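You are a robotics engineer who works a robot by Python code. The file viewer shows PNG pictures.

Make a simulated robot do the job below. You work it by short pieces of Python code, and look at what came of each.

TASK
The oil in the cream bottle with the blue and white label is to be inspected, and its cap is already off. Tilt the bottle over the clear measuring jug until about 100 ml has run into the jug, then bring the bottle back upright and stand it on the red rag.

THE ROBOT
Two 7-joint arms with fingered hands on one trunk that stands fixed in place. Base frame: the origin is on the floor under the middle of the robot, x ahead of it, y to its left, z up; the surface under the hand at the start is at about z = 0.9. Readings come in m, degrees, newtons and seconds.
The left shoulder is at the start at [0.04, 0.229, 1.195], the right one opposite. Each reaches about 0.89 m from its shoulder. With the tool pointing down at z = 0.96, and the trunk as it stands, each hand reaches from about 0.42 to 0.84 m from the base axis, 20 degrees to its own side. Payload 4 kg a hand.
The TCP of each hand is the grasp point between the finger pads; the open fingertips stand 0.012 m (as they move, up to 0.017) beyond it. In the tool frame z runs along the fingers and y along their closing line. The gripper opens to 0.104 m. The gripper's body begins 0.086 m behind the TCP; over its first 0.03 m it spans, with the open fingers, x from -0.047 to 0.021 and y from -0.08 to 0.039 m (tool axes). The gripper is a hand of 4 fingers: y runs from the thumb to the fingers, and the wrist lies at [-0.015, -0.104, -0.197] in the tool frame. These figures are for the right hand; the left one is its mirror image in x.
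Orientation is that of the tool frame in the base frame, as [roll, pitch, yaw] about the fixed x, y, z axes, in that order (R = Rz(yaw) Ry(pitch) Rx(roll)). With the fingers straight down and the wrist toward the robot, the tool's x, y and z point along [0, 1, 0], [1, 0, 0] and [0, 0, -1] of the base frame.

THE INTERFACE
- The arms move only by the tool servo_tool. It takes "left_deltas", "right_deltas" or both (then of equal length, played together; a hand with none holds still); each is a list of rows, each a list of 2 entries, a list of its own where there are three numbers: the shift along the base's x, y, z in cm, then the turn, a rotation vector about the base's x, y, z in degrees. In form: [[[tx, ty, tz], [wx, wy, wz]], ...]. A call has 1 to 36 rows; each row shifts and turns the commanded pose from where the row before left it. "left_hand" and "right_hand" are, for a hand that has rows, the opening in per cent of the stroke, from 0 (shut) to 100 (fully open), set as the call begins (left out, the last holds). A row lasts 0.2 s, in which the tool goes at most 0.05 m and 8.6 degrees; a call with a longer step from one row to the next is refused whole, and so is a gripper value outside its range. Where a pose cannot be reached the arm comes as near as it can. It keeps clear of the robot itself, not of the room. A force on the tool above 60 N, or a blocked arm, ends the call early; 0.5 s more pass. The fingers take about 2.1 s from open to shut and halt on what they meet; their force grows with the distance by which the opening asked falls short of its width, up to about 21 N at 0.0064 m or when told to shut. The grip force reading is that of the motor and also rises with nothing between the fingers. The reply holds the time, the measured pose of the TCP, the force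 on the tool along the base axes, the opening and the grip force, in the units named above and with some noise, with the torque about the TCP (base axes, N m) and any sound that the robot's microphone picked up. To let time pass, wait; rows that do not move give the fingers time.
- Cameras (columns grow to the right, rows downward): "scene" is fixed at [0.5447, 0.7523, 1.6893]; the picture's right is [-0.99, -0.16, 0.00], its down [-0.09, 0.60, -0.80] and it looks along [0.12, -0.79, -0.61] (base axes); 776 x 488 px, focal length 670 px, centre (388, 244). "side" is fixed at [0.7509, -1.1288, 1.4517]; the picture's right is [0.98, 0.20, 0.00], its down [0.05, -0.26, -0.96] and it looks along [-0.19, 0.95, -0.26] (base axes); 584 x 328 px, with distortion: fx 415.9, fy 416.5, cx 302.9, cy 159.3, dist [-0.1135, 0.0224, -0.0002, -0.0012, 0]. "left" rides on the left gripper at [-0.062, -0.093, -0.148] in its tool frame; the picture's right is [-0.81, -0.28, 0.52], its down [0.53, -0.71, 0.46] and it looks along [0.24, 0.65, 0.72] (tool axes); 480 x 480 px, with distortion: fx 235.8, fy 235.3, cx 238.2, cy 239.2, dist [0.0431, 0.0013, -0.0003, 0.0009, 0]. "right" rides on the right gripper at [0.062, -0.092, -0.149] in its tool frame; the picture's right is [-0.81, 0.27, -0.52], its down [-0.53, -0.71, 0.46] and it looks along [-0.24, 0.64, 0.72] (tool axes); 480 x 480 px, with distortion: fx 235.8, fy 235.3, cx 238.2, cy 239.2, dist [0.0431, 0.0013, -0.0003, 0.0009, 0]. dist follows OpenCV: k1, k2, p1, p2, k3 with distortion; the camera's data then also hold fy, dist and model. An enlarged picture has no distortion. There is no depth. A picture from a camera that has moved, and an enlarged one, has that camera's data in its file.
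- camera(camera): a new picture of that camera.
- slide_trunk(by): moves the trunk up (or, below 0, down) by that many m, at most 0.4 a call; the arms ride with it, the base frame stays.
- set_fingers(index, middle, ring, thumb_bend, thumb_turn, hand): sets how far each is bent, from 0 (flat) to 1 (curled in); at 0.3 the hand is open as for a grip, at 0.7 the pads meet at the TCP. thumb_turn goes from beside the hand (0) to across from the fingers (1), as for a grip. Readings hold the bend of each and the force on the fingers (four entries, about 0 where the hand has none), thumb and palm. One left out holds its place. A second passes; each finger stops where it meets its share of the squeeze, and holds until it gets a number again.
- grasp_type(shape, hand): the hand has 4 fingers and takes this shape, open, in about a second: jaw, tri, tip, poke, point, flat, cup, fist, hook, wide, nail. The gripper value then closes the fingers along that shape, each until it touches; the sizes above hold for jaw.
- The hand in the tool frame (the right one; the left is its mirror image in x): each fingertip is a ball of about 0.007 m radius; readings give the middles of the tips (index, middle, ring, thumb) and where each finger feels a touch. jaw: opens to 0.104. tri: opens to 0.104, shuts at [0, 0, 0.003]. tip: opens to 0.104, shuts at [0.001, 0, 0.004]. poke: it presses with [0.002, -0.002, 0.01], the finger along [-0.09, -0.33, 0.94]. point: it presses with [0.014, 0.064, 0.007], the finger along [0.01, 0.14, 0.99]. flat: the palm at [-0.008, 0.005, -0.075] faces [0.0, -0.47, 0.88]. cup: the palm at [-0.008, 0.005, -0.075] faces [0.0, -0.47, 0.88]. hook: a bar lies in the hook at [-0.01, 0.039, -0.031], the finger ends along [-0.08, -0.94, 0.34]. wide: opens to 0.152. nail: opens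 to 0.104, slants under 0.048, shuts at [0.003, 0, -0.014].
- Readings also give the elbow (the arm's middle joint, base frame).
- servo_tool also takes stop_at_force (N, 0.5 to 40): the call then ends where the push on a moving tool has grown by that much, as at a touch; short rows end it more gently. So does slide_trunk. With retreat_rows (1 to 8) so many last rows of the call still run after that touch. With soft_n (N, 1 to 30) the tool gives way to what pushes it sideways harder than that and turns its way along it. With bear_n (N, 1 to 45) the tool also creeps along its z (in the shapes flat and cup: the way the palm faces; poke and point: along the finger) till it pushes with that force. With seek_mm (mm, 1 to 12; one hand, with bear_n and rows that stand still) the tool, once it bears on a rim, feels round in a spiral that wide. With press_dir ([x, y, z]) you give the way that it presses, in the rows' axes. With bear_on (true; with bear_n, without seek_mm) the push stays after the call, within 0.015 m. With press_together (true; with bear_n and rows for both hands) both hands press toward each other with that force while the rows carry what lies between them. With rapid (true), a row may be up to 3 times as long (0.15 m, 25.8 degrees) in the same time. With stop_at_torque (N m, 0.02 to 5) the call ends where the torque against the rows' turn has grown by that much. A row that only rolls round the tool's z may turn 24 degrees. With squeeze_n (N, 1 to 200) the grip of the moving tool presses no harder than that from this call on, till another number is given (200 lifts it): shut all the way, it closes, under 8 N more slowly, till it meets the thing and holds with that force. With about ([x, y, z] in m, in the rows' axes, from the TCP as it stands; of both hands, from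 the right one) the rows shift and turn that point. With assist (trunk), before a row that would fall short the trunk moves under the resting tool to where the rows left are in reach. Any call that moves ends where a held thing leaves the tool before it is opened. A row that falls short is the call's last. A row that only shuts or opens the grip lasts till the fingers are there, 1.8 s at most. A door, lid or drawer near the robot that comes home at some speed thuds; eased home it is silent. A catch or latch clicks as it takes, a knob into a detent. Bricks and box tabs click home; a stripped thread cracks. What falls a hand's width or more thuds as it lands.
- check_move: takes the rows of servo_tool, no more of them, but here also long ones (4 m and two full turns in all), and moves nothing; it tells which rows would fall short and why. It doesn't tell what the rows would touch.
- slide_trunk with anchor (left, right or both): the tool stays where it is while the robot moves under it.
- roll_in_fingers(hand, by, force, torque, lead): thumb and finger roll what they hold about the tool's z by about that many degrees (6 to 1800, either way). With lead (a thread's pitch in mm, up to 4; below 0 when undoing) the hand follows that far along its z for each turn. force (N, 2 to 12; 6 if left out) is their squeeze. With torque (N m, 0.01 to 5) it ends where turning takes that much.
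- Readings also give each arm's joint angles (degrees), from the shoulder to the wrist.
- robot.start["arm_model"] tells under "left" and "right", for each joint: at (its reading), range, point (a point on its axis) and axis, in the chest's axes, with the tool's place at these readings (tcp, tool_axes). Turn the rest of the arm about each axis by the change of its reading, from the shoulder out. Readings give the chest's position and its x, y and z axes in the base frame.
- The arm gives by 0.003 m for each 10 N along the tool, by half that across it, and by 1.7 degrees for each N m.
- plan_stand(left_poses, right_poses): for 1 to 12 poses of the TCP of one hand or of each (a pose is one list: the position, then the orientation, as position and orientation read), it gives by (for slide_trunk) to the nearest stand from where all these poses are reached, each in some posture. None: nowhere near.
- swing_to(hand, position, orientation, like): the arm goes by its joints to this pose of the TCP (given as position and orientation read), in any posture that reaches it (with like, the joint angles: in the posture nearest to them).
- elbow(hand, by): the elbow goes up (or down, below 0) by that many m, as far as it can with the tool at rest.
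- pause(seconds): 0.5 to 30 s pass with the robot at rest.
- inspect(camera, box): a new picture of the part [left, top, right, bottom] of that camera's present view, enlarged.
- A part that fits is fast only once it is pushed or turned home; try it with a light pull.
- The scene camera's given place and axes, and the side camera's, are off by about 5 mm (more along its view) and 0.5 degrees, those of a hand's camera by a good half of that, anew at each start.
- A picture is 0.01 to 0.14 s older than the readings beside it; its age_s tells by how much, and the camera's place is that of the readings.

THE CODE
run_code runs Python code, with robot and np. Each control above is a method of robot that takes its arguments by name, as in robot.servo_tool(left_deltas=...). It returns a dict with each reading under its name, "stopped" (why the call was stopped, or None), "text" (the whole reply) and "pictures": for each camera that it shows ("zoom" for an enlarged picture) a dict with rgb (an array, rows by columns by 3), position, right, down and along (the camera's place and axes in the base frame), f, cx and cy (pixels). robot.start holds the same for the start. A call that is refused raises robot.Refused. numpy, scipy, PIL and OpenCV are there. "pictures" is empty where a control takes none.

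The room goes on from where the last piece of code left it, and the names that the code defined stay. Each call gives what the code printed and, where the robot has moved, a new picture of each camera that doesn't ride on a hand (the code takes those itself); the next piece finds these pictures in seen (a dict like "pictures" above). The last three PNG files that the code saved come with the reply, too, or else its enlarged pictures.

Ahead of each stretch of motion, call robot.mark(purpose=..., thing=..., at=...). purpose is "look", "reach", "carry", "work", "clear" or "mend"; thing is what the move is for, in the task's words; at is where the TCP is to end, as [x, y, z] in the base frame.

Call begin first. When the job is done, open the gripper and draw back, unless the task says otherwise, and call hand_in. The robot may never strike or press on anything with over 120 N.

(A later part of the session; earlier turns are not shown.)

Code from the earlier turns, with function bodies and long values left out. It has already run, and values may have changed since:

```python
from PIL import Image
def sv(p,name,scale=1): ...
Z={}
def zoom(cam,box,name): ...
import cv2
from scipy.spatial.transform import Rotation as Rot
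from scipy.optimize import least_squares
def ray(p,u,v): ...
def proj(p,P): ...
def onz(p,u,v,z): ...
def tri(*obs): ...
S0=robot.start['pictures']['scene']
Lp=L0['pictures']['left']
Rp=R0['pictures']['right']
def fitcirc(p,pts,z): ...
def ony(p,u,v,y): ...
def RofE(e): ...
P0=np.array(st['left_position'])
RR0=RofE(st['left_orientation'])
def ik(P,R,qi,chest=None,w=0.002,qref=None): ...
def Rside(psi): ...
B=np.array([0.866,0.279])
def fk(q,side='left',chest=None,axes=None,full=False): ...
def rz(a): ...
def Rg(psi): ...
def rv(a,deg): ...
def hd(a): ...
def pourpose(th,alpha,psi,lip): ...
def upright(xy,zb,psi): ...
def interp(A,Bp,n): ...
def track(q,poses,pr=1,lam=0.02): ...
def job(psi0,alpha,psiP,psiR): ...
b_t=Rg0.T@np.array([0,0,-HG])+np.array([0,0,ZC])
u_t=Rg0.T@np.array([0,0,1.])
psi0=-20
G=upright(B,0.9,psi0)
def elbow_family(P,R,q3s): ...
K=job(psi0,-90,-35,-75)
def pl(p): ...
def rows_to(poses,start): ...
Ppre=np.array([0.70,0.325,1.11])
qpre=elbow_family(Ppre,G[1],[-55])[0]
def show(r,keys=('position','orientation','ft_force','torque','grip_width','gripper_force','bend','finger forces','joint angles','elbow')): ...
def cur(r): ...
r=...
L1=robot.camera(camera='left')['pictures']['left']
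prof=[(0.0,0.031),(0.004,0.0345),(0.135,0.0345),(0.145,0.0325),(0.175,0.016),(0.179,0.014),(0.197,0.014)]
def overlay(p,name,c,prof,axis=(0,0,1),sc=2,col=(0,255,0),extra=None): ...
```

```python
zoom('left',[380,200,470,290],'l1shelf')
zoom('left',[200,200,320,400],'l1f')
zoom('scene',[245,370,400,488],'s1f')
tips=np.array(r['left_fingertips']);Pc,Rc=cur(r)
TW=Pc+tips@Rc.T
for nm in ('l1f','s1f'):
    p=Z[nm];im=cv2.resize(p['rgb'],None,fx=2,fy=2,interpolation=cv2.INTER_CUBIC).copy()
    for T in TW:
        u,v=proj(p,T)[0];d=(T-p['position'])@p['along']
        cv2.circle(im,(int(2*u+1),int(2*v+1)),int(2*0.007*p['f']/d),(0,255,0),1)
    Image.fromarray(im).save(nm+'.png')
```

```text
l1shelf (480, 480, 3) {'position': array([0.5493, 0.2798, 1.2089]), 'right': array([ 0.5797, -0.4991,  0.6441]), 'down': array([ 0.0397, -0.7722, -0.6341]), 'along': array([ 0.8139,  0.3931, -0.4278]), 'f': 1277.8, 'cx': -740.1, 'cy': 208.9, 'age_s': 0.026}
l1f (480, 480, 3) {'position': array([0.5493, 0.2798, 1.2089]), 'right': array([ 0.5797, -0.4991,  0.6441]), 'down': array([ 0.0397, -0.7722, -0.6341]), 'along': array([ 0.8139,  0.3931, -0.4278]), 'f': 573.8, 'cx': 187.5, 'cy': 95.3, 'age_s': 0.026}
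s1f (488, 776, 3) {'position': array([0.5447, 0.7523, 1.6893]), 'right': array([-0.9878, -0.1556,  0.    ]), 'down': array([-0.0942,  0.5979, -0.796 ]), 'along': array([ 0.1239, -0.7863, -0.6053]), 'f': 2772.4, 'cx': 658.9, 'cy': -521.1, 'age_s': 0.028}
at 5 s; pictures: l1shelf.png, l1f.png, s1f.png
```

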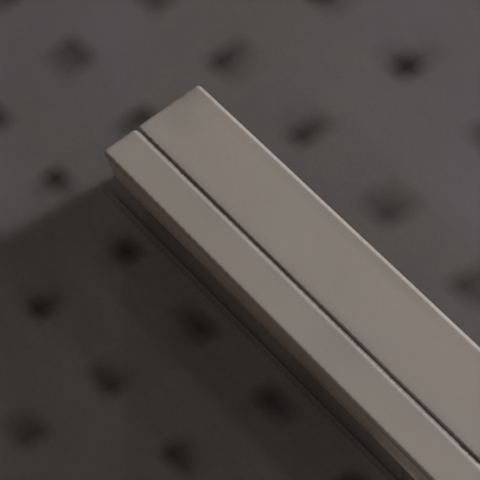

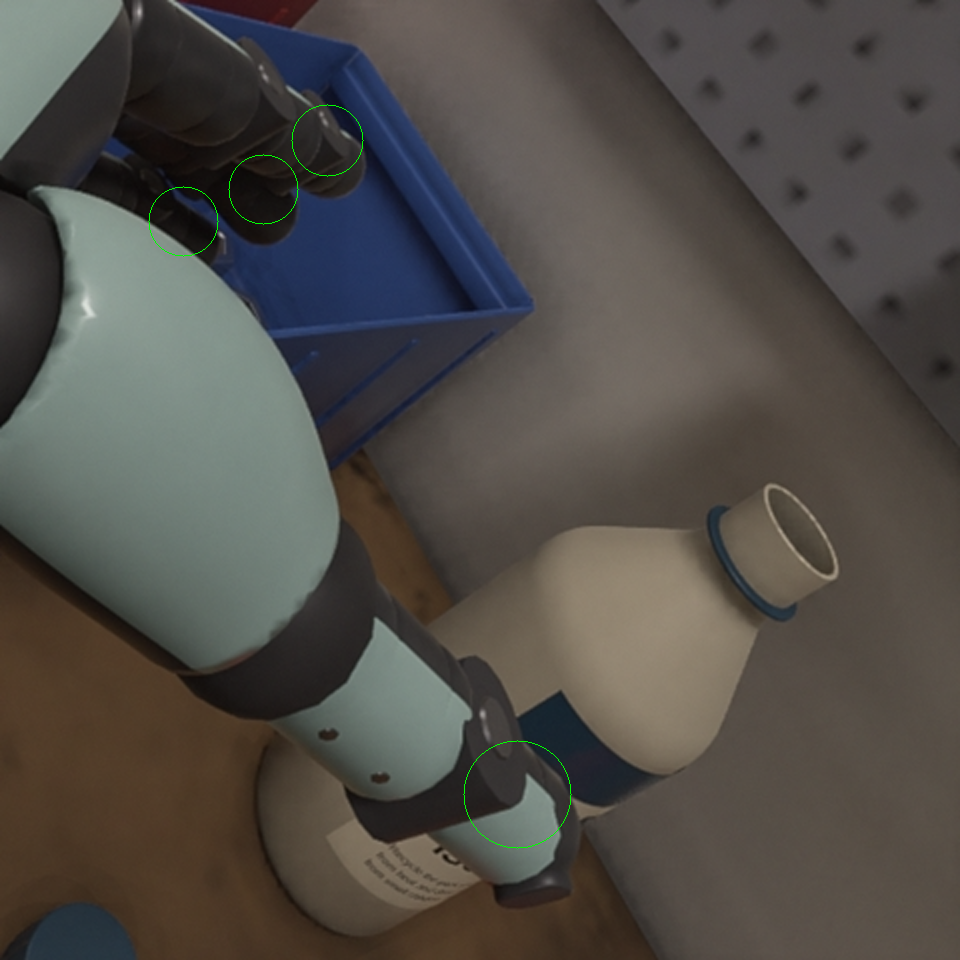

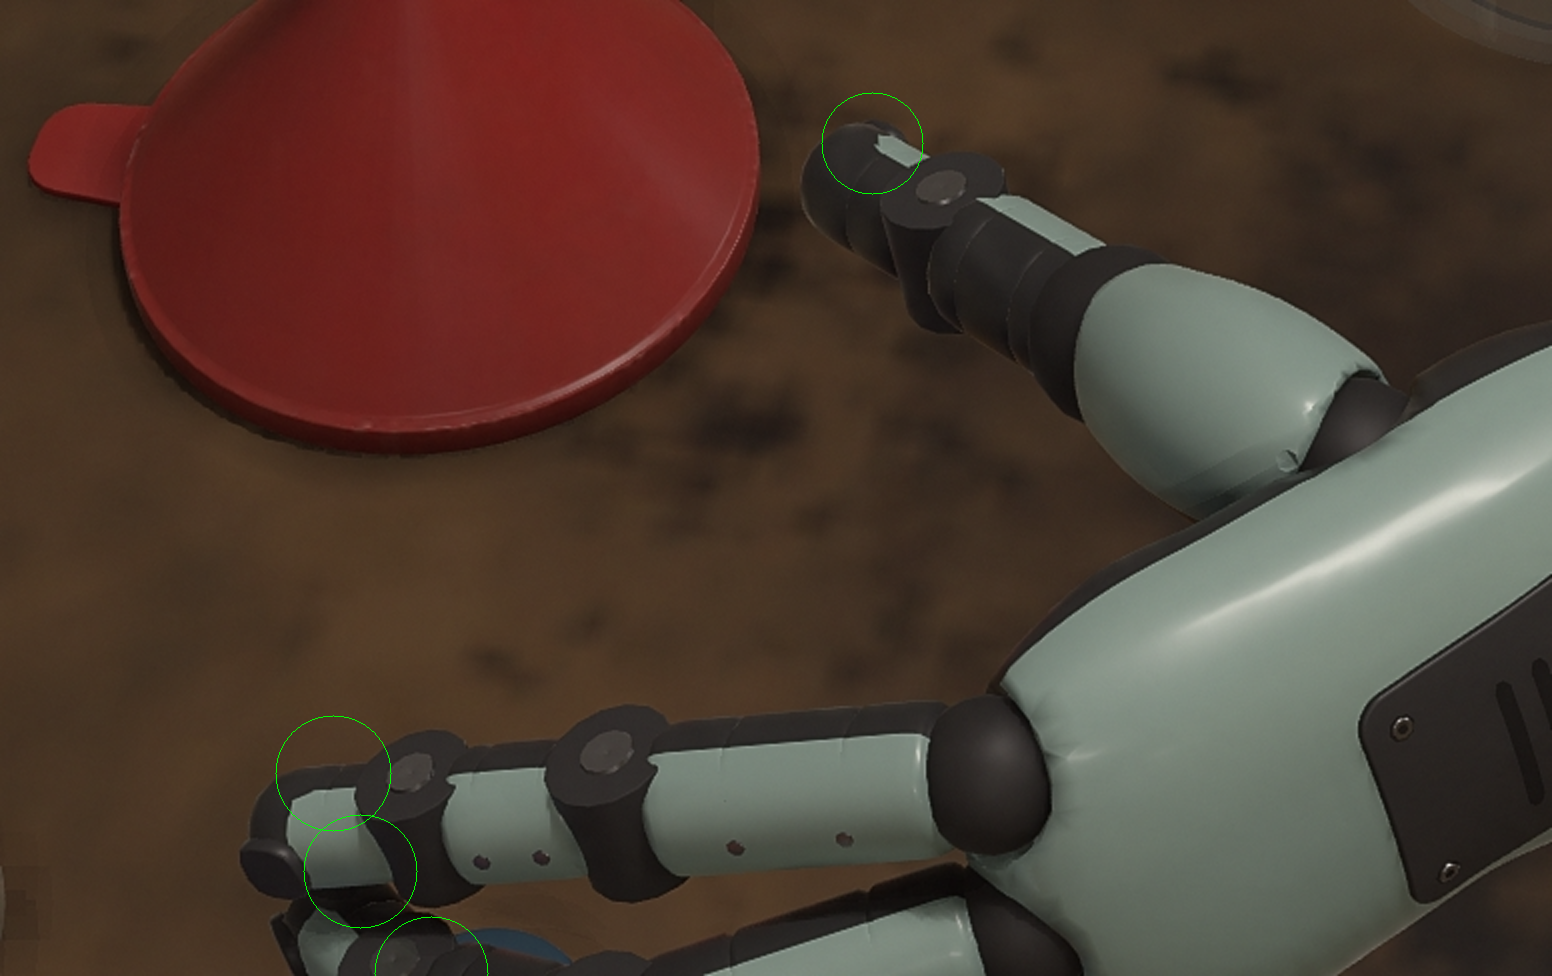

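```python
obs={
'mouth':[('S',Z['sb'],326,95),('L',Z['lb'],117,82),('D',Z['db'],317.5,46),('L',Z['lb1'],417,122.5)],
'funnel':[('S',S0,274,334),('L',Lp,304.5,148),('R',Z['rb'],251,475),('D',Z['db'],274,130)],
'jugb':[('S',Z['sj'],363,375),('L',Z['lj'],234,371),('R',Z['rj'],132,329),('D',Z['dj'],289,276)],
'ragb':[('S',Z['sj'],540,334),('R',Rp,21,333.5),('D',Z['dr'],304,163),('L',Z['lj'],457,434)],
'raga':[('S',S0,474.5,287),('R',Rp,108,361),('D',Z['dr'],283,236)],
'ragc':[('S',S0,562,349),('D',Z['dr'],158,152)],
'shelf':[('S',S0,122,324),('L',Z['lshelf'],102,333),('L',Z['l1shelf'],105,152)],
'bin':[('L',Z['l1f'],266,153),('D',Z['db'],378,76),('L',Lp,199,182)],
'cap':[('L',Z['lb'],341,415),('D',Z['dj'],482,142)],
}
known=[('L',Z['l1f'],165,81,TW[0]),('L',Z['l1f'],132,104,TW[1]),('L',Z['l1f'],262,415,TW[3]),('S',Z['s1f'],155,412,TW[0]),('S',Z['s1f'],426,88,TW[3])]
names=list(obs);cams='SDLR'
def adj(p,e):
    q=dict(p);M=np.array([p['right'],p['down'],p['along']]).T
    q['position']=np.array(p['position'])+M@e[:3];M2=M@Rot.from_rotvec(e[3:]).as_matrix()
    q['right'],q['down'],q['along']=M2.T;return q
sig={'S':[.004,.004,.008]+[.007]*3,'D':[.004,.004,.008]+[.007]*3,'L':[.003]*3+[.005]*3,'R':[.003]*3+[.005]*3}
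def res(x):
    E={c:x[6*i:6*i+6] for i,c in enumerate(cams)};X=x[24:].reshape(-1,3);o=[]
    for c in cams:o+=list(E[c]/sig[c])
    def e(c,p,u,v,P,s):
        q=adj(p,E[c]);d=(P-q['position'])@q['along'];return list((proj(q,P)[0]-[u,v])/p['f']*d/s)
    for n,P in zip(names,X):
        for c,p,u,v in obs[n]:o+=e(c,p,u,v,P,0.0012)
        if n.startswith('rag'):o.append((P[2]-0.902)/0.003)
    for c,p,u,v,P in known:o+=e(c,p,u,v,P,0.0015)
    return np.array(o)
x0=np.r_[np.zeros(24),np.concatenate([tri(*[o[1:] for o in obs[n]])[0] for n in names])]
s=least_squares(res,x0,x_scale=0.003);CE={c:s.x[6*i:6*i+6] for i,c in enumerate(cams)}
print(s.cost,CE)
for n,P in zip(names,s.x[24:].reshape(-1,3)):print(n,P)
print('base left',fitcirc(adj(Z['lb'],CE['L']),[(250,337),(272,342),(300,333),(325,312),(336,285)],0.902))
for z in (1.04,1.043):
  print(z,'jug rim scene',fitcirc(adj(Z['sj'],CE['S']),[(242,150),(260,105),(310,76),(360,68),(440,83),(490,120),(504,160),(485,200),(255,190)],z)[:2])
  print('jug rim left',fitcirc(adj(Z['lj'],CE['L']),[(90,150),(160,90),(220,67),(290,58),(360,68),(415,102),(430,150),(400,215),(330,260),(250,283)],z)[:2])
  print('jug rim right',fitcirc(adj(Z['rj'],CE['R']),[(130,75),(200,94),(260,140),(287,200),(270,260),(230,300),(150,333),(70,341)],z)[:2])
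M=s.x[24:27]
overlay(adj(Z['lb1'],CE['L']),'o1.png',np.r_[M[:2],M[2]-0.197],prof)
overlay(adj(Z['sb'],CE['S']),'o3.png',np.r_[M[:2],M[2]-0.197],prof)
```

```text
9.868237632965968 {'S': array([0.0003, 0.0003, 0.0051, 0.0059, 0.002 , 0.0004]), 'D': array([-0.0011,  0.0007, -0.0003, -0.0021,  0.0006,  0.0028]), 'L': array([-0.0011, -0.0047, -0.0001, -0.0043,  0.0047, -0.0009]), 'R': array([-0.0005, -0.0024,  0.0019,  0.0017,  0.0009,  0.0015])}
mouth [0.866  0.2756 1.097 ]
funnel [0.8051 0.1083 1.0245]
jugb [ 0.6051 -0.0026  0.8992]
ragb [ 0.5219 -0.0436  0.8998]
raga [ 0.5311 -0.1786  0.9024]
ragc [ 0.3842 -0.049   0.9012]
shelf [0.8814 0.309  1.2196]
bin [0.9687 0.3967 1.023 ]
cap [0.7484 0.2787 0.9141]
base left (array([0.8674, 0.2753]), np.float64(0.0354), array([ 0.0001, -0.0001, -0.0003,  0.0004, -0.0002]))
1.04 jug rim scene (array([ 0.6067, -0.0077]), np.float64(0.0597))
jug rim left (array([ 0.6104, -0.0051]), np.float64(0.06))
jug rim right (array([ 0.608 , -0.0017]), np.float64(0.0592))
1.043 jug rim scene (array([ 0.6064, -0.0042]), np.float64(0.0594))
jug rim left (array([ 0.6082, -0.0034]), np.float64(0.0596))
jug rim right (array([ 0.6069, -0.0029]), np.float64(0.0587))
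at 5 s; pictures: o1.png, o3.png
```

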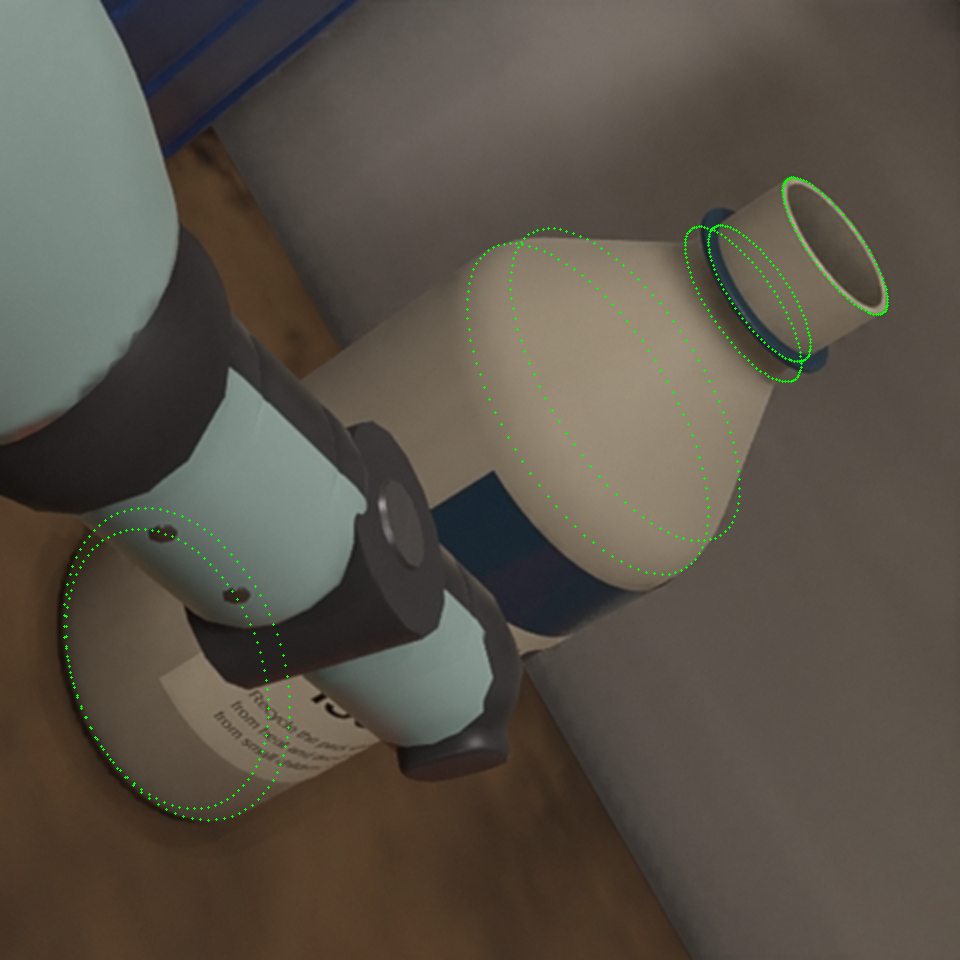

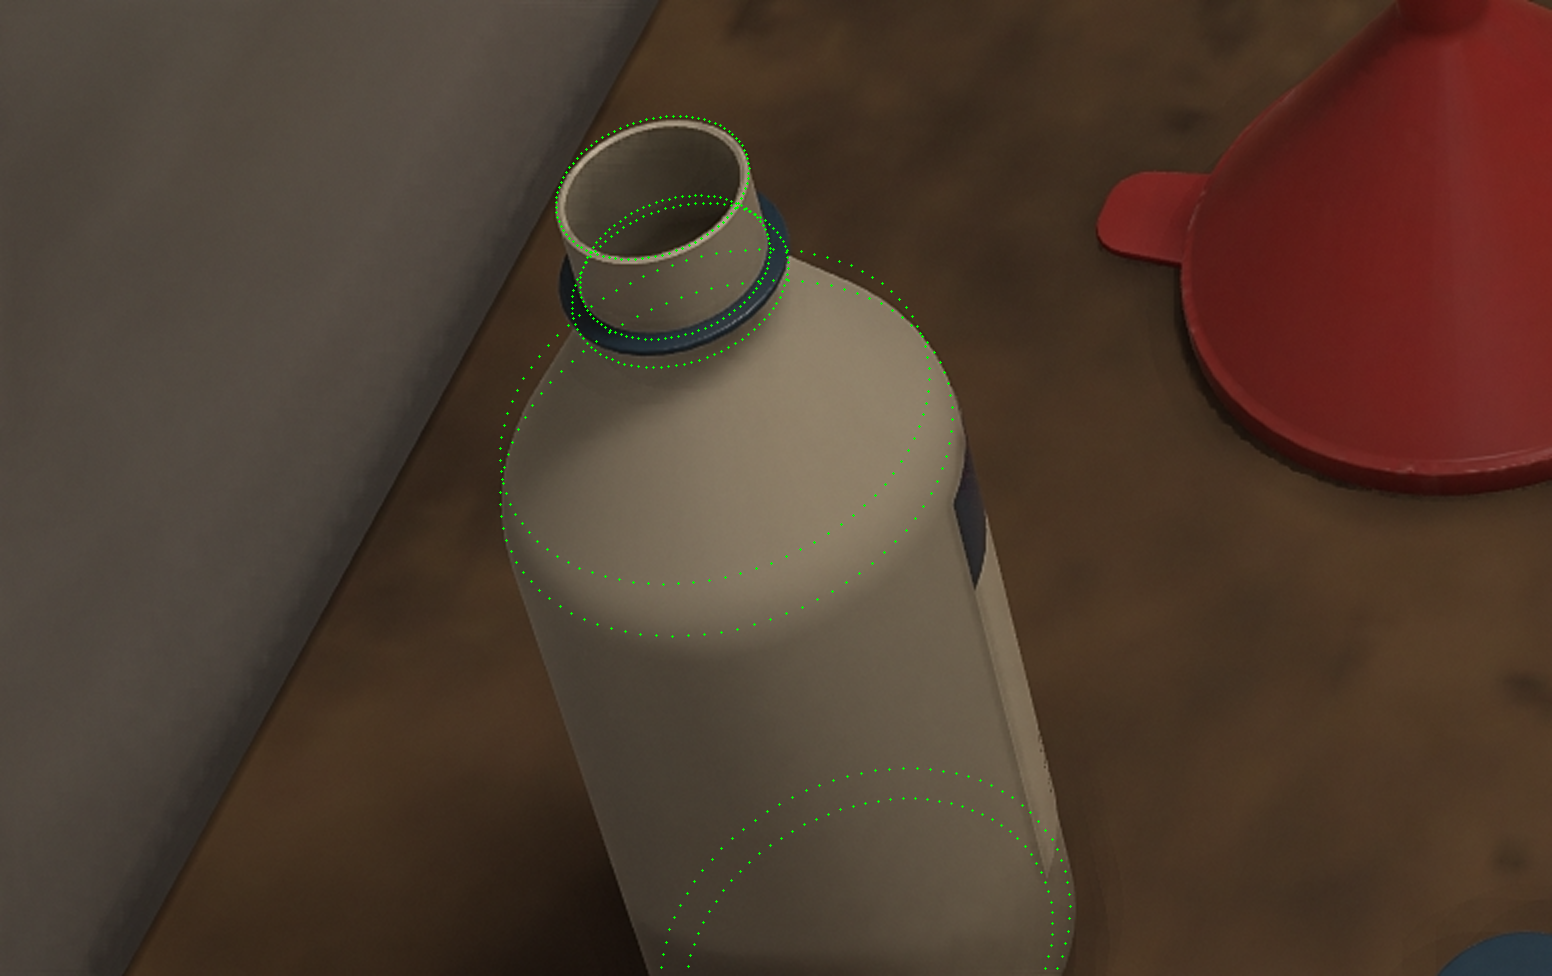

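```python
B=np.array([0.866,0.2756]);J=np.array([0.607,-0.003]);RAG=np.array([0.457,-0.113]);RIM=1.043
G=upright(B,0.9,psi0)
CMD=(Ppre.copy(),G[1].copy())
def bez(pts,s):
    pts=[np.array(p,float) for p in pts]
    while len(pts)>1: pts=[a+(b-a)*s for a,b in zip(pts[:-1],pts[1:])]
    return pts[0]
def ease(n): 
    t=np.linspace(0,1,n+1)[1:]; return t*t*(3-2*t)
app=[(bez([Ppre,[0.73,0.303,1.055],G[0]-0.085*G[1][:,2],G[0]],s),G[1]) for s in ease(14)]
for p,_ in app: print(p.round(3), (G[1].T@(p-G[0])).round(3))
K=job(psi0,-90,-35,-75)
path=[app[3],app[7],app[-1]]
for (n0,a),(n1,b) in zip(K[1:-1],K[2:]): path+=interp(a,b,3)
print(robot.check_move(left_deltas=rows_to(path,CMD))['text'])
tare=robot.pause(seconds=3);show(tare)
```

```text
[0.701 0.324 1.108] [-0.067 -0.011 -0.208]
[0.705 0.322 1.101] [-0.062 -0.012 -0.202]
[0.712 0.318 1.091] [-0.054 -0.013 -0.192]
[0.722 0.314 1.079] [-0.045 -0.013 -0.178]
[0.736 0.309 1.065] [-0.036 -0.013 -0.161]
[0.752 0.305 1.051] [-0.026 -0.011 -0.141]
[0.771 0.3   1.037] [-0.018 -0.009 -0.119]
[0.792 0.296 1.024] [-0.011 -0.006 -0.095]
[0.813 0.291 1.013] [-0.006 -0.004 -0.072]
[0.833 0.285 1.004] [-0.003 -0.002 -0.049]
[0.851 0.28  0.997] [-0.001 -0.001 -0.03 ]
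[0.865 0.276 0.992] [-0.    -0.    -0.014]
[0.874 0.273 0.99 ] [-0.    -0.    -0.004]
[0.878 0.271 0.989] [0. 0. 0.]
every row is in reach
left fingertips at the last pose, as now bent (base frame): [[0.518, -0.115, 0.994], [0.518, -0.111, 0.977], [0.517, -0.103, 0.962], [0.404, -0.142, 0.988]]
t 7.8 stopped None
   position [0.7002, 0.3252, 1.1098]
   orientation [-179.6, 74.7, 160.7]
   ft_force [-0.2, 0.4, -0.1]
   torque [-0.02, 0.0, -0.01]
   grip_width 0.1036
   gripper_force 0.0
   bend [0.3, 0.3, 0.3, 0.3, 0.97]
   finger forces [0.0, 0.1, 0.0, 0.0, 0.1, 0.0]
   joint angles [64.3, 57.4, -63.8, 109.1, 4.3, -68.5, 157.2]
   elbow [0.2337, 0.5012, 1.1144]
   chest [0.0173, 0.0008, 1.1938] [[0.9999, 0.0, -0.0136], [0.0, 1.0, 0.0], [0.0136, 0.0, 0.9999]]
at 8 s; pictures: scene, side
```

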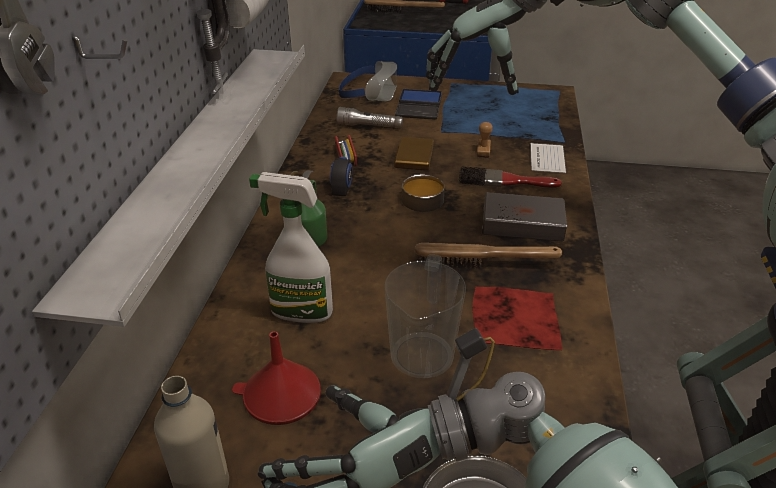

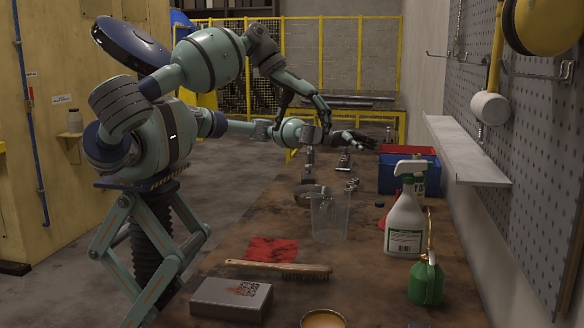

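```python
def go(poses,**kw):
    global CMD
    rows=rows_to(poses,CMD)
    r=robot.servo_tool(left_deltas=rows,**kw)
    if r['stopped']: CMD=cur(r);print('STOPPED',r['text'])
    else: CMD=(poses[-1][0].copy(),poses[-1][1].copy())
    return r
robot.mark(purpose='reach',thing='cream bottle with the blue and white label',at=[float(x) for x in G[0]])
r=go(app);show(r)
print(cur(r)[0]-G[0],np.degrees(Rot.from_matrix(cur(r)[1]@G[1].T).as_rotvec()))
L2=robot.camera(camera='left')['pictures']['left']
overlay(adj(L2,CE['L']),'o1.png',np.r_[B,0.9],prof)
zoom('scene',[120,360,330,488],'sg')
```

```text
t 10.9 stopped None
   position [0.8787, 0.2716, 0.9877]
   orientation [179.6, 74.9, 159.5]
   ft_force [0.4, -0.5, 0.0]
   torque [-0.03, -0.04, -0.01]
   grip_width 0.1036
   gripper_force 0.1
   bend [0.3, 0.3, 0.3, 0.3, 0.97]
   finger forces [0.0, 0.0, 0.0, 0.1, 0.1, 0.0]
   joint angles [60.8, 19.6, -51.0, 48.7, -19.6, -38.7, 155.4]
   elbow [0.3383, 0.3202, 1.0485]
   chest [0.0177, 0.0007, 1.1943] [[0.9999, 0.0, -0.0139], [0.0, 1.0, 0.0001], [0.0139, -0.0001, 0.9999]]
[ 0.0009  0.0003 -0.0009] [ 0.1321  0.0579 -0.1137]
sg (488, 776, 3) {'position': array([0.5447, 0.7523, 1.6893]), 'right': array([-0.9878, -0.1556,  0.    ]), 'down': array([-0.0942,  0.5979, -0.796 ]), 'along': array([ 0.1239, -0.7863, -0.6053]), 'f': 2477.2, 'cx': 990.3, 'cy': -413.6, 'age_s': 0.03}
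at 11 s; pictures: scene, side, o1.png, sg.png
```

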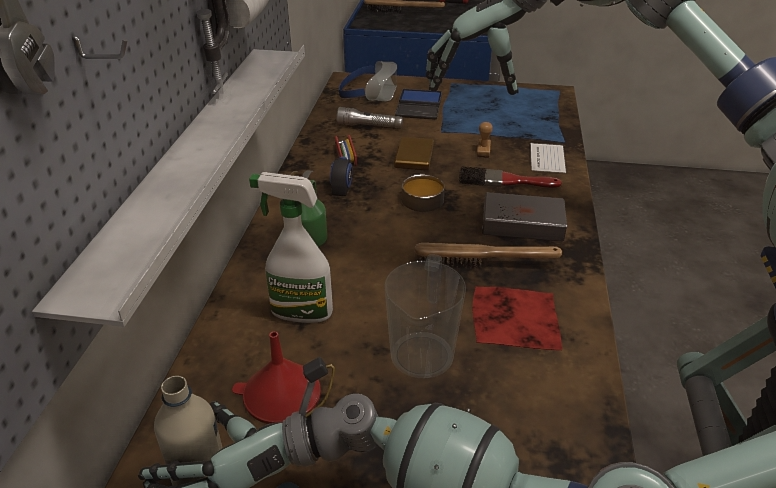

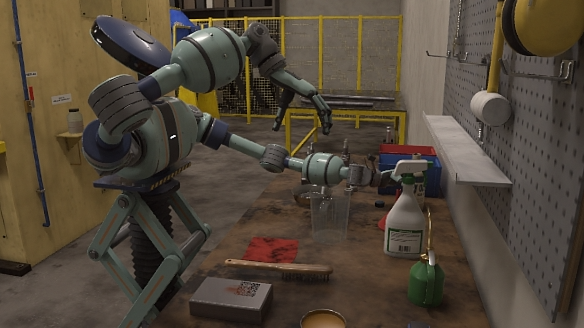

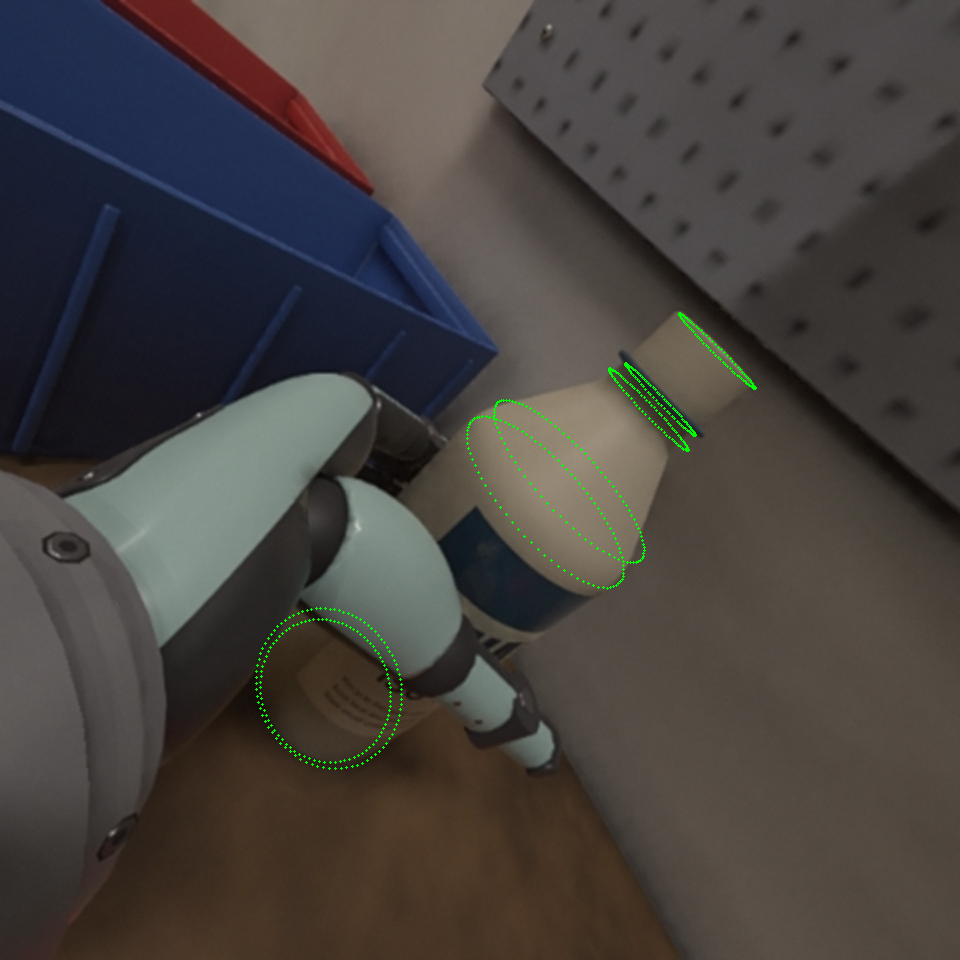

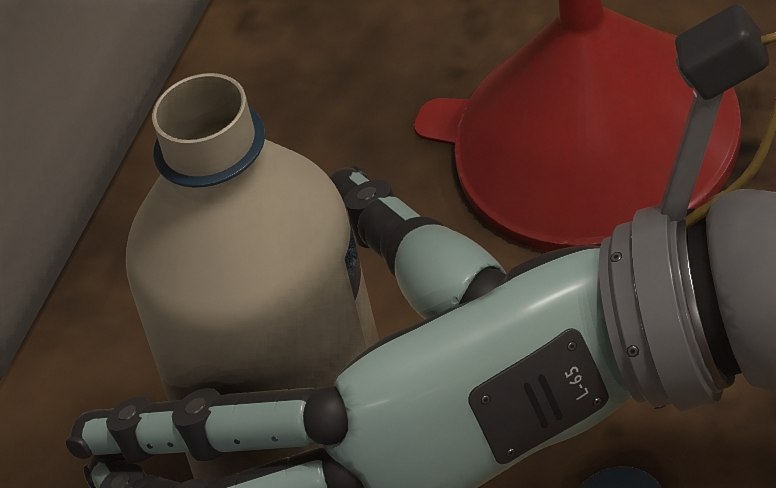

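```python
r=go([CMD]*6,left_hand=0);print(r['text'])
L3=robot.camera(camera='left')['pictures']['left']
overlay(adj(L3,CE['L']),'o1.png',np.r_[B,0.9],prof)
zoom('scene',[120,360,330,488],'sg')
```

```text
clock: 13.6
left_position: [0.8788, 0.2718, 0.988]
left_orientation: [178.9, 74.8, 158.8]
left_ft_force: [0.4, -0.7, 0.0]
left_mean force: [0.16, -0.16, -0.1]
left_torque: [0.07, -0.03, 0.0]
left_grip_width: 0.0538
left_gripper_force: 21.2
left_shape: jaw
left_bend: [0.5, 0.48, 0.47, 0.49, 1.0]
left_finger forces: [12.3, 5.7, 2.7, 0.0, 21.2, 0.0]
left_fingertips: [[-0.0062, 0.0328, 0.0041], [0.0113, 0.0349, 0.0037], [0.0278, 0.0381, -0.0009], [-0.0012, -0.0357, 0.003]]
left_touch: [[-0.0053, 0.0291, 0.0027], [0.0115, 0.0312, 0.002], [0.0284, 0.033, -0.0007], [0.0001, -0.0319, 0.001]]
left_joint angles: [60.8, 19.6, -51.1, 48.6, -19.7, -38.7, 155.4]
left_elbow: [0.3397, 0.324, 1.0495]
right_position: [0.5637, -0.2105, 1.268]
right_orientation: [-179.9, 0.0, 89.9]
right_ft_force: [0.7, 0.1, 0.3]
right_mean force: [-0.14, -0.17, -0.09]
right_torque: [0.05, 0.02, 0.01]
right_grip_width: 0.1038
right_gripper_force: 0.1
right_shape: jaw
right_bend: [0.3, 0.3, 0.3, 0.3, 0.97]
right_finger forces: [0.1, 0.1, 0.0, 0.0, 0.0, 0.0]
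right_fingertips: [[0.0063, 0.058, 0.0036], [-0.0112, 0.059, 0.004], [-0.0275, 0.0588, 0.0001], [-0.0007, -0.0586, 0.0023]]
right_joint angles: [127.1, 45.1, -93.0, 96.3, -90.9, 86.7, -128.8]
right_elbow: [0.2528, -0.4553, 1.3528]
left joints allow a turn about the tool's z of: [20.0, -60.0]
trunk travel left (down, up): [-0.4, 0.107]
chest position: [0.0176, 0.0007, 1.1943]
chest axes: [[0.9999, 0.0, -0.0139], [0.0, 1.0, 0.0001], [0.0139, -0.0001, 0.9999]]
sg (488, 776, 3) {'position': array([0.5447, 0.7523, 1.6893]), 'right': array([-0.9878, -0.1556,  0.    ]), 'down': array([-0.0942,  0.5979, -0.796 ]), 'along': array([ 0.1239, -0.7863, -0.6053]), 'f': 2477.2, 'cx': 990.3, 'cy': -413.6, 'age_s': 0.048}
at 14 s; pictures: scene, side, o1.png, sg.png
```

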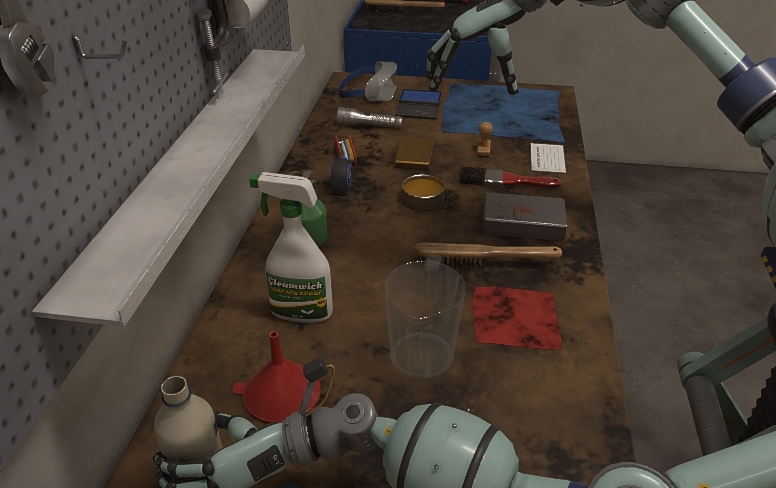

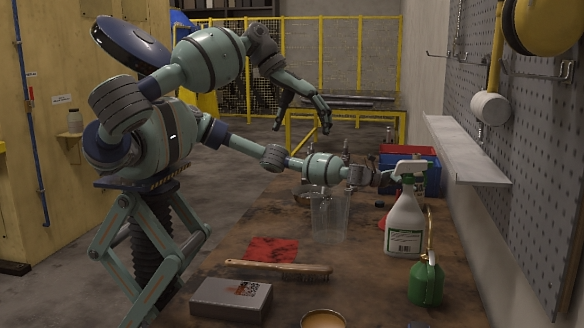

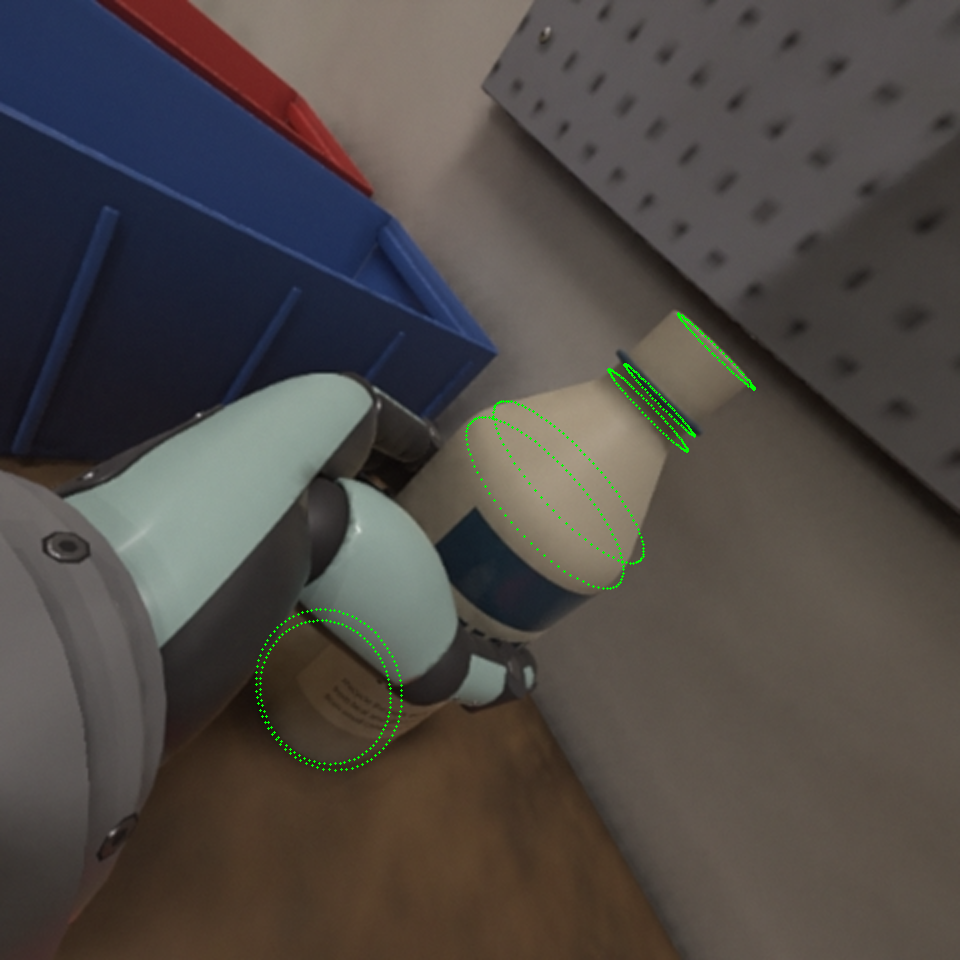

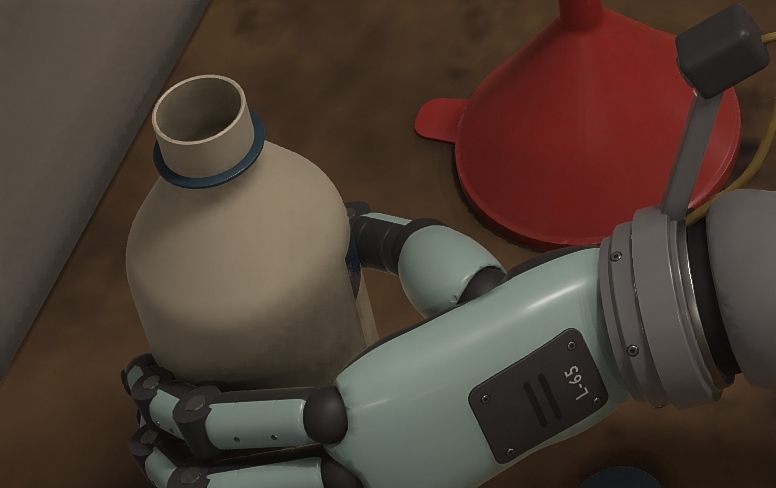

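```python
prof=[(0.0,0.031),(0.004,0.0352),(0.130,0.0352),(0.137,0.034),(0.143,0.0315),(0.175,0.0155),(0.179,0.014),(0.197,0.014)]
ph,pr=np.array(prof).T
hs=np.linspace(0,0.197,100);an=np.linspace(0,2*np.pi,48,endpoint=False)
ang=np.linspace(0,2*np.pi,120,endpoint=False)
rr=0.060+0.015*np.exp(-((ang-np.radians(88))/0.25)**2)
rimP=np.c_[J[0]+rr*np.cos(ang),J[1]+rr*np.sin(ang),np.full(120,RIM)]
def clear(pose):
    P,R=pose;base=P+R@b_t;u=R@u_t
    d=rimP-base;h=d@u;rad=np.linalg.norm(d-np.outer(h,u),axis=1)
    D=np.sqrt((h[:,None]-hs)**2+(rad[:,None]-np.interp(hs,ph,pr))**2).min(1)
    D[(h>0)&(h<0.197)&(rad<np.interp(h,ph,pr))]*=-1
    hand=[([0,-0.036,0.003],0.008),([0,-0.047,-0.018],0.01),([0,-0.04,-0.06],0.018),([-0.062,-0.093,-0.148],0.022),([0,-0.05,-0.12],0.045),([-0.006,0.033,0.004],0.008)]
    Dh=min(np.linalg.norm(rimP-(P+R@np.array(c)),axis=1).min()-q for c,q in hand)
    return round(D.min(),4),round(Dh,4),round(base[2]-0.035*np.sqrt(1-u[2]**2),3)
from scipy.interpolate import PchipInterpolator as PC
ALPHA=-90;PSIP=-35
tk=[0,15,30,45,60,75,90,105]
back=PC(tk,[0.135,0.098,0.060,0.026,0.009,0.008,0.008,0.008]);lz=PC(tk,[1.157,1.160,1.155,1.143,1.122,1.099,1.080,1.072])
def PP(th): return pourpose(th,ALPHA,PSIP,np.r_[J,float(lz(th))]-float(back(th))*hd(ALPHA))
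for th in range(0,101,10): print(th,PP(th)[0].round(3),clear(PP(th)))
# retention
g=0.001;xs=np.arange(-0.035,0.0351,g);zs=np.arange(0.002,0.197,g)+g/2
X,Y,H=np.meshgrid(xs,xs,zs,indexing='ij');ins=np.hypot(X,Y)<np.interp(H,ph,pr)-0.0012
Xi,Hi=X[ins],H[ins];print('cap',len(Xi)/1000)
def keep(th):
    c,s=np.cos(np.radians(th)),np.sin(np.radians(th));m=(Hi*c-Xi*s)<(0.197*c-0.0128*s)
    return m.sum()/1000
print([(t,round(keep(t))) for t in list(range(30,70,5))+list(range(70,102,2))])
U0=upright(B,0.9,psi0)
def carry_pose(s):
    p=bez([G[0],G[0]+[-0.005,0,0.075],G[0]+[-0.12,-0.02,0.065],PP(0)[0]+[0.02,0.04,0],PP(30)[0]],s)
    psi=psi0+(PSIP-psi0)*np.clip((s-0.15)/0.7,0,1); th=30*np.clip((s-0.6)/0.4,0,1)**1.5
    return p,rv(hd(ALPHA+90),th)@Rg(psi)
car=[carry_pose(s) for s in ease(26)]
rw=np.array(rows_to(car,CMD))
for p,w in zip(car,rw): print((p[0]+p[1]@b_t).round(3),clear(p),np.linalg.norm(w,axis=1).round(1))
print(robot.check_move(left_deltas=rows_to(car+[PP(t) for t in range(40,101,10)],CMD))['text'])
```

```text
0 [0.617 0.139 1.049] (np.float64(0.0391), np.float64(0.0291), np.float64(0.96))
10 [0.617 0.133 1.054] (np.float64(0.0343), np.float64(0.0241), np.float64(0.962))
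20 [0.617 0.126 1.06 ] (np.float64(0.0285), np.float64(0.0188), np.float64(0.967))
30 [0.617 0.117 1.065] (np.float64(0.0221), np.float64(0.0131), np.float64(0.974))
40 [0.617 0.107 1.069] (np.float64(0.0162), np.float64(0.0075), np.float64(0.983))
50 [0.617 0.103 1.072] (np.float64(0.0145), np.float64(0.0067), np.float64(0.994))
60 [0.617 0.103 1.074] (np.float64(0.0144), np.float64(0.0108), np.float64(1.005))
70 [0.617 0.109 1.076] (np.float64(0.0156), np.float64(0.0209), np.float64(1.019))
80 [0.617 0.113 1.08 ] (np.float64(0.0153), np.float64(0.0299), np.float64(1.037))
90 [0.617 0.113 1.087] (np.float64(0.0158), np.float64(0.037), np.float64(1.059))
100 [0.617 0.111 1.099] (np.float64(0.0214), np.float64(0.0444), np.float64(1.087))
cap 569.187
[(30, 565), (35, 565), (40, 564), (45, 562), (50, 560), (55, 554), (60, 542), (65, 524), (70, 495), (72, 479), (74, 458), (76, 431), (78, 395), (80, 355), (82, 313), (84, 270), (86, 227), (88, 184), (90, 146), (92, 104), (94, 69), (96, 40), (98, 22), (100, 12)]
[0.866 0.276 0.901] (np.float64(0.2854), np.float64(0.1759), np.float64(0.901)) [0.1 0. ]
[0.865 0.276 0.905] (np.float64(0.2849), np.float64(0.1765), np.float64(0.905)) [0.4 0. ]
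[0.864 0.275 0.91 ] (np.float64(0.284), np.float64(0.1772), np.float64(0.91)) [0.6 0. ]
[0.862 0.275 0.917] (np.float64(0.2822), np.float64(0.1776), np.float64(0.917)) [0.7 0. ]
[0.858 0.274 0.925] (np.float64(0.2791), np.float64(0.1774), np.float64(0.925)) [0.8 0. ]
[0.852 0.273 0.932] (np.float64(0.2741), np.float64(0.1761), np.float64(0.932)) [1. 0.]
[0.844 0.271 0.939] (np.float64(0.2672), np.float64(0.1745), np.float64(0.939)) [1.1 0.6]
[0.833 0.269 0.946] (np.float64(0.258), np.float64(0.1721), np.float64(0.946)) [1.3 1. ]
[0.819 0.265 0.951] (np.float64(0.246), np.float64(0.1652), np.float64(0.951)) [1.5 1.1]
[0.803 0.26  0.956] (np.float64(0.2311), np.float64(0.157), np.float64(0.956)) [1.8 1.1]
[0.785 0.253 0.959] (np.float64(0.214), np.float64(0.1478), np.float64(0.959)) [2.  1.2]
[0.765 0.246 0.961] (np.float64(0.1952), np.float64(0.1381), np.float64(0.961)) [2.2 1.2]
[0.744 0.237 0.963] (np.float64(0.1754), np.float64(0.1289), np.float64(0.963)) [2.3 1.2]
[0.723 0.227 0.964] (np.float64(0.155), np.float64(0.1209), np.float64(0.964)) [2.3 1.2]
[0.703 0.216 0.965] (np.float64(0.1346), np.float64(0.1137), np.float64(0.965)) [2.3 1.2]
[0.683 0.208 0.966] (np.float64(0.1154), np.float64(0.0949), np.float64(0.964)) [2.3 2.3]
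[0.666 0.2   0.967] (np.float64(0.0974), np.float64(0.0779), np.float64(0.964)) [2.1 3.2]
[0.651 0.194 0.969] (np.float64(0.0811), np.float64(0.0634), np.float64(0.964)) [2.  3.6]
[0.638 0.188 0.972] (np.float64(0.0664), np.float64(0.052), np.float64(0.964)) [1.7 3.9]
[0.628 0.183 0.975] (np.float64(0.0539), np.float64(0.0426), np.float64(0.965)) [1.5 3.8]
[0.62  0.178 0.979] (np.float64(0.0435), np.float64(0.0328), np.float64(0.967)) [1.3 3.6]
[0.614 0.174 0.982] (np.float64(0.0354), np.float64(0.0253), np.float64(0.969)) [1.  3.3]
[0.611 0.172 0.986] (np.float64(0.0294), np.float64(0.0197), np.float64(0.971)) [0.8 2.8]
[0.609 0.169 0.989] (np.float64(0.0253), np.float64(0.0159), np.float64(0.972)) [0.6 2.2]
[0.607 0.168 0.991] (np.float64(0.0229), np.float64(0.0138), np.float64(0.973)) [0.3 1.4]
[0.607 0.168 0.991] (np.float64(0.0221), np.float64(0.0131), np.float64(0.974)) [0.1 0.5]
every row is in reach
left fingertips at the last pose, as now bent (base frame): [[0.64, 0.102, 1.122], [0.638, 0.117, 1.129], [0.633, 0.131, 1.139], [0.599, 0.116, 1.068]]
at 14 s; pictures: scene, side
```

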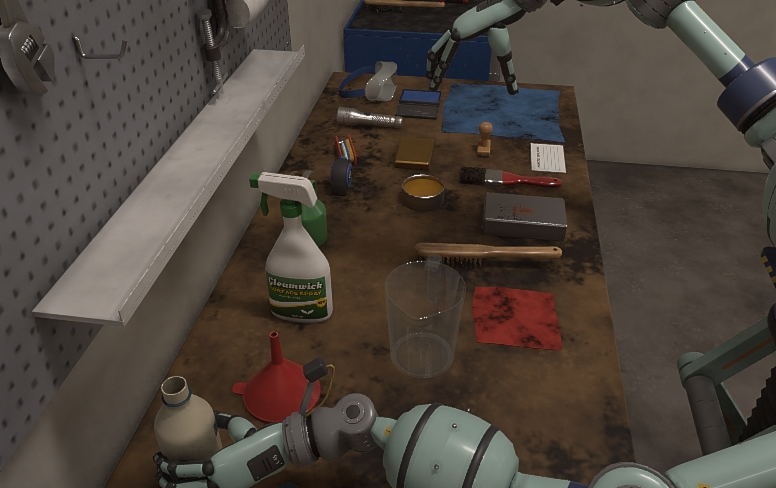

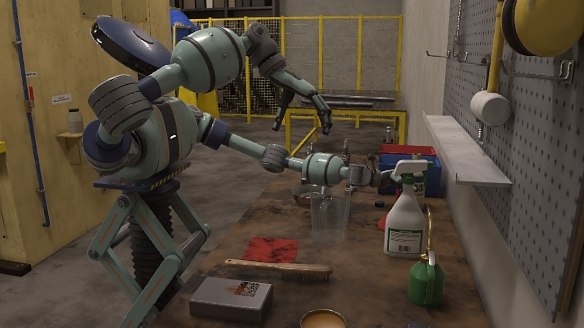

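```python
back=PC(tk,[0.147,0.110,0.073,0.041,0.017,0.008,0.008,0.008]);lz=PC(tk,[1.16,1.163,1.160,1.148,1.126,1.100,1.081,1.072])
for th in range(0,101,10): print(th,PP(th)[0].round(3),clear(PP(th)))
TH0=20
def carry_pose(s):
    p=bez([G[0],G[0]+[-0.005,0,0.075],G[0]+[-0.12,-0.02,0.07],PP(0)[0]+[0.02,0.04,0.005],PP(TH0)[0]],s)
    psi=psi0+(PSIP-psi0)*np.clip((s-0.15)/0.7,0,1); th=TH0*np.clip((s-0.6)/0.4,0,1)**1.5
    return p,rv(hd(ALPHA+90),th)@Rg(psi)
car=[carry_pose(s) for s in ease(24)]
robot.mark(purpose='carry',thing='cream bottle, to the measuring jug',at=[float(x) for x in PP(TH0)[0]])
r=go(car);show(r,('position','orientation','ft_force','torque','grip_width','finger forces','touch','joint angles','elbow'))
if not r['stopped']:
    w=robot.servo_tool(left_deltas=[[[0,0,0],[0,0,0]]]*10);print(w['text']);r=w
def bottle_from(r):
    P,R=cur(r);return P+R@b_t,R@u_t
L4=robot.camera(camera='left')['pictures']['left']
c,a=bottle_from(r)
overlay(adj(L4,CE['L']),'o1.png',c,prof,a)
zoom('side',[270,110,400,250],'d2');overlay(adj(Z['d2'],CE['D']),'d2.png',c,prof,a)
zoom('scene',[340,240,540,440],'s2');overlay(adj(Z['s2'],CE['S']),'s2.png',c,prof,a)
```

```text
0 [0.617 0.151 1.052] (np.float64(0.0511), np.float64(0.0412), np.float64(0.963))
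10 [0.617 0.145 1.057] (np.float64(0.0465), np.float64(0.0361), np.float64(0.965))
20 [0.617 0.138 1.063] (np.float64(0.0411), np.float64(0.031), np.float64(0.97))
30 [0.617 0.13  1.07 ] (np.float64(0.0358), np.float64(0.0263), np.float64(0.979))
40 [0.617 0.123 1.074] (np.float64(0.0312), np.float64(0.0227), np.float64(0.989))
50 [0.617 0.116 1.077] (np.float64(0.0268), np.float64(0.02), np.float64(0.999))
60 [0.617 0.111 1.078] (np.float64(0.0218), np.float64(0.0189), np.float64(1.009))
70 [0.617 0.111 1.078] (np.float64(0.0177), np.float64(0.0224), np.float64(1.021))
80 [0.617 0.113 1.081] (np.float64(0.0162), np.float64(0.03), np.float64(1.038))
90 [0.617 0.113 1.088] (np.float64(0.0168), np.float64(0.0373), np.float64(1.06))
100 [0.617 0.111 1.1  ] (np.float64(0.0218), np.float64(0.0446), np.float64(1.088))
t 18.9 stopped None
   position [0.6191, 0.1392, 1.062]
   orientation [147.0, 59.1, 114.3]
   ft_force [0.5, 0.5, -5.4]
   torque [-0.05, -0.06, 0.02]
   grip_width 0.0508
   finger forces [13.0, 6.0, 1.9, 0.0, 24.4, 0.0]
   touch [[-0.0053, 0.0313, -0.0043], [0.0121, 0.0309, 0.001], [0.0283, 0.0312, -0.0012], [0.0009, -0.0285, 0.0009]]
   joint angles [48.4, 39.3, -57.1, 124.5, -12.0, -82.6, 129.4]
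   elbow [0.2613, 0.4256, 1.0175]
   chest [0.0178, 0.001, 1.1939] [[0.9999, 0.0, -0.014], [0.0, 1.0, -0.0002], [0.014, 0.0002, 0.9999]]
clock: 20.9
left_position: [0.6192, 0.1392, 1.062]
left_orientation: [147.0, 59.1, 114.4]
left_ft_force: [-0.1, -0.4, -4.9]
left_mean force: [-0.07, 0.04, -4.71]
left_torque: [-0.08, -0.09, 0.01]
left_grip_width: 0.0502
left_gripper_force: 21.4
left_shape: jaw
left_bend: [0.52, 0.5, 0.48, 0.52, 1.0]
left_finger forces: [13.0, 6.0, 2.6, 0.0, 25.2, 0.0]
left_fingertips: [[-0.0049, 0.0316, 0.0027], [0.0104, 0.0341, 0.0037], [0.0273, 0.0363, -0.0001], [-0.0001, -0.0332, 0.0036]]
left_touch: [[-0.0047, 0.0322, -0.0063], [0.0123, 0.0298, 0.001], [0.028, 0.0305, -0.0016], [0.0001, -0.0337, -0.0168]]
left_joint angles: [48.4, 39.3, -57.1, 124.5, -11.9, -82.6, 129.4]
left_elbow: [0.2601, 0.4267, 1.0169]
right_position: [0.5638, -0.2105, 1.2681]
right_orientation: [-179.8, 0.0, 89.9]
right_ft_force: [-0.5, -0.4, 0.1]
right_mean force: [-0.08, 0.03, -0.28]
right_torque: [-0.01, -0.05, 0.0]
right_grip_width: 0.1038
right_gripper_force: 0.0
right_shape: jaw
right_bend: [0.3, 0.3, 0.3, 0.3, 0.97]
right_finger forces: [0.1, 0.1, 0.0, 0.0, 0.0, 0.0]
right_fingertips: [[0.0063, 0.058, 0.0036], [-0.0112, 0.059, 0.004], [-0.0275, 0.0588, 0.0001], [-0.0007, -0.0586, 0.0023]]
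right_joint angles: [127.1, 45.1, -93.0, 96.2, -90.9, 86.7, -128.8]
right_elbow: [0.2543, -0.4511, 1.3535]
left joints allow a turn about the tool's z of: [90.0, -80.0]
trunk travel left (down, up): [-0.4, 0.107]
chest position: [0.0153, 0.0002, 1.1932]
chest axes: [[0.9999, 0.0, -0.0141], [0.0, 1.0, -0.0001], [0.0141, 0.0001, 0.9999]]
d2 (327, 584, 3) {'position': array([ 0.7509, -1.1288,  1.4517]), 'right': array([0.9807, 0.1956, 0.    ]), 'down': array([ 0.0513, -0.2573, -0.965 ]), 'along': array([-0.1887,  0.9463, -0.2623]), 'f': 963.3, 'cx': 216.3, 'cy': 114.8, 'age_s': 0.05}
s2 (488, 776, 3) {'position': array([0.5447, 0.7523, 1.6893]), 'right': array([-0.9878, -0.1556,  0.    ]), 'down': array([-0.0942,  0.5979, -0.796 ]), 'along': array([ 0.1239, -0.7863, -0.6053]), 'f': 1635.7, 'cx': 261.1, 'cy': 9.8, 'age_s': 0.05}
at 21 s; pictures: scene, side, o1.png, d2.png, s2.png
```

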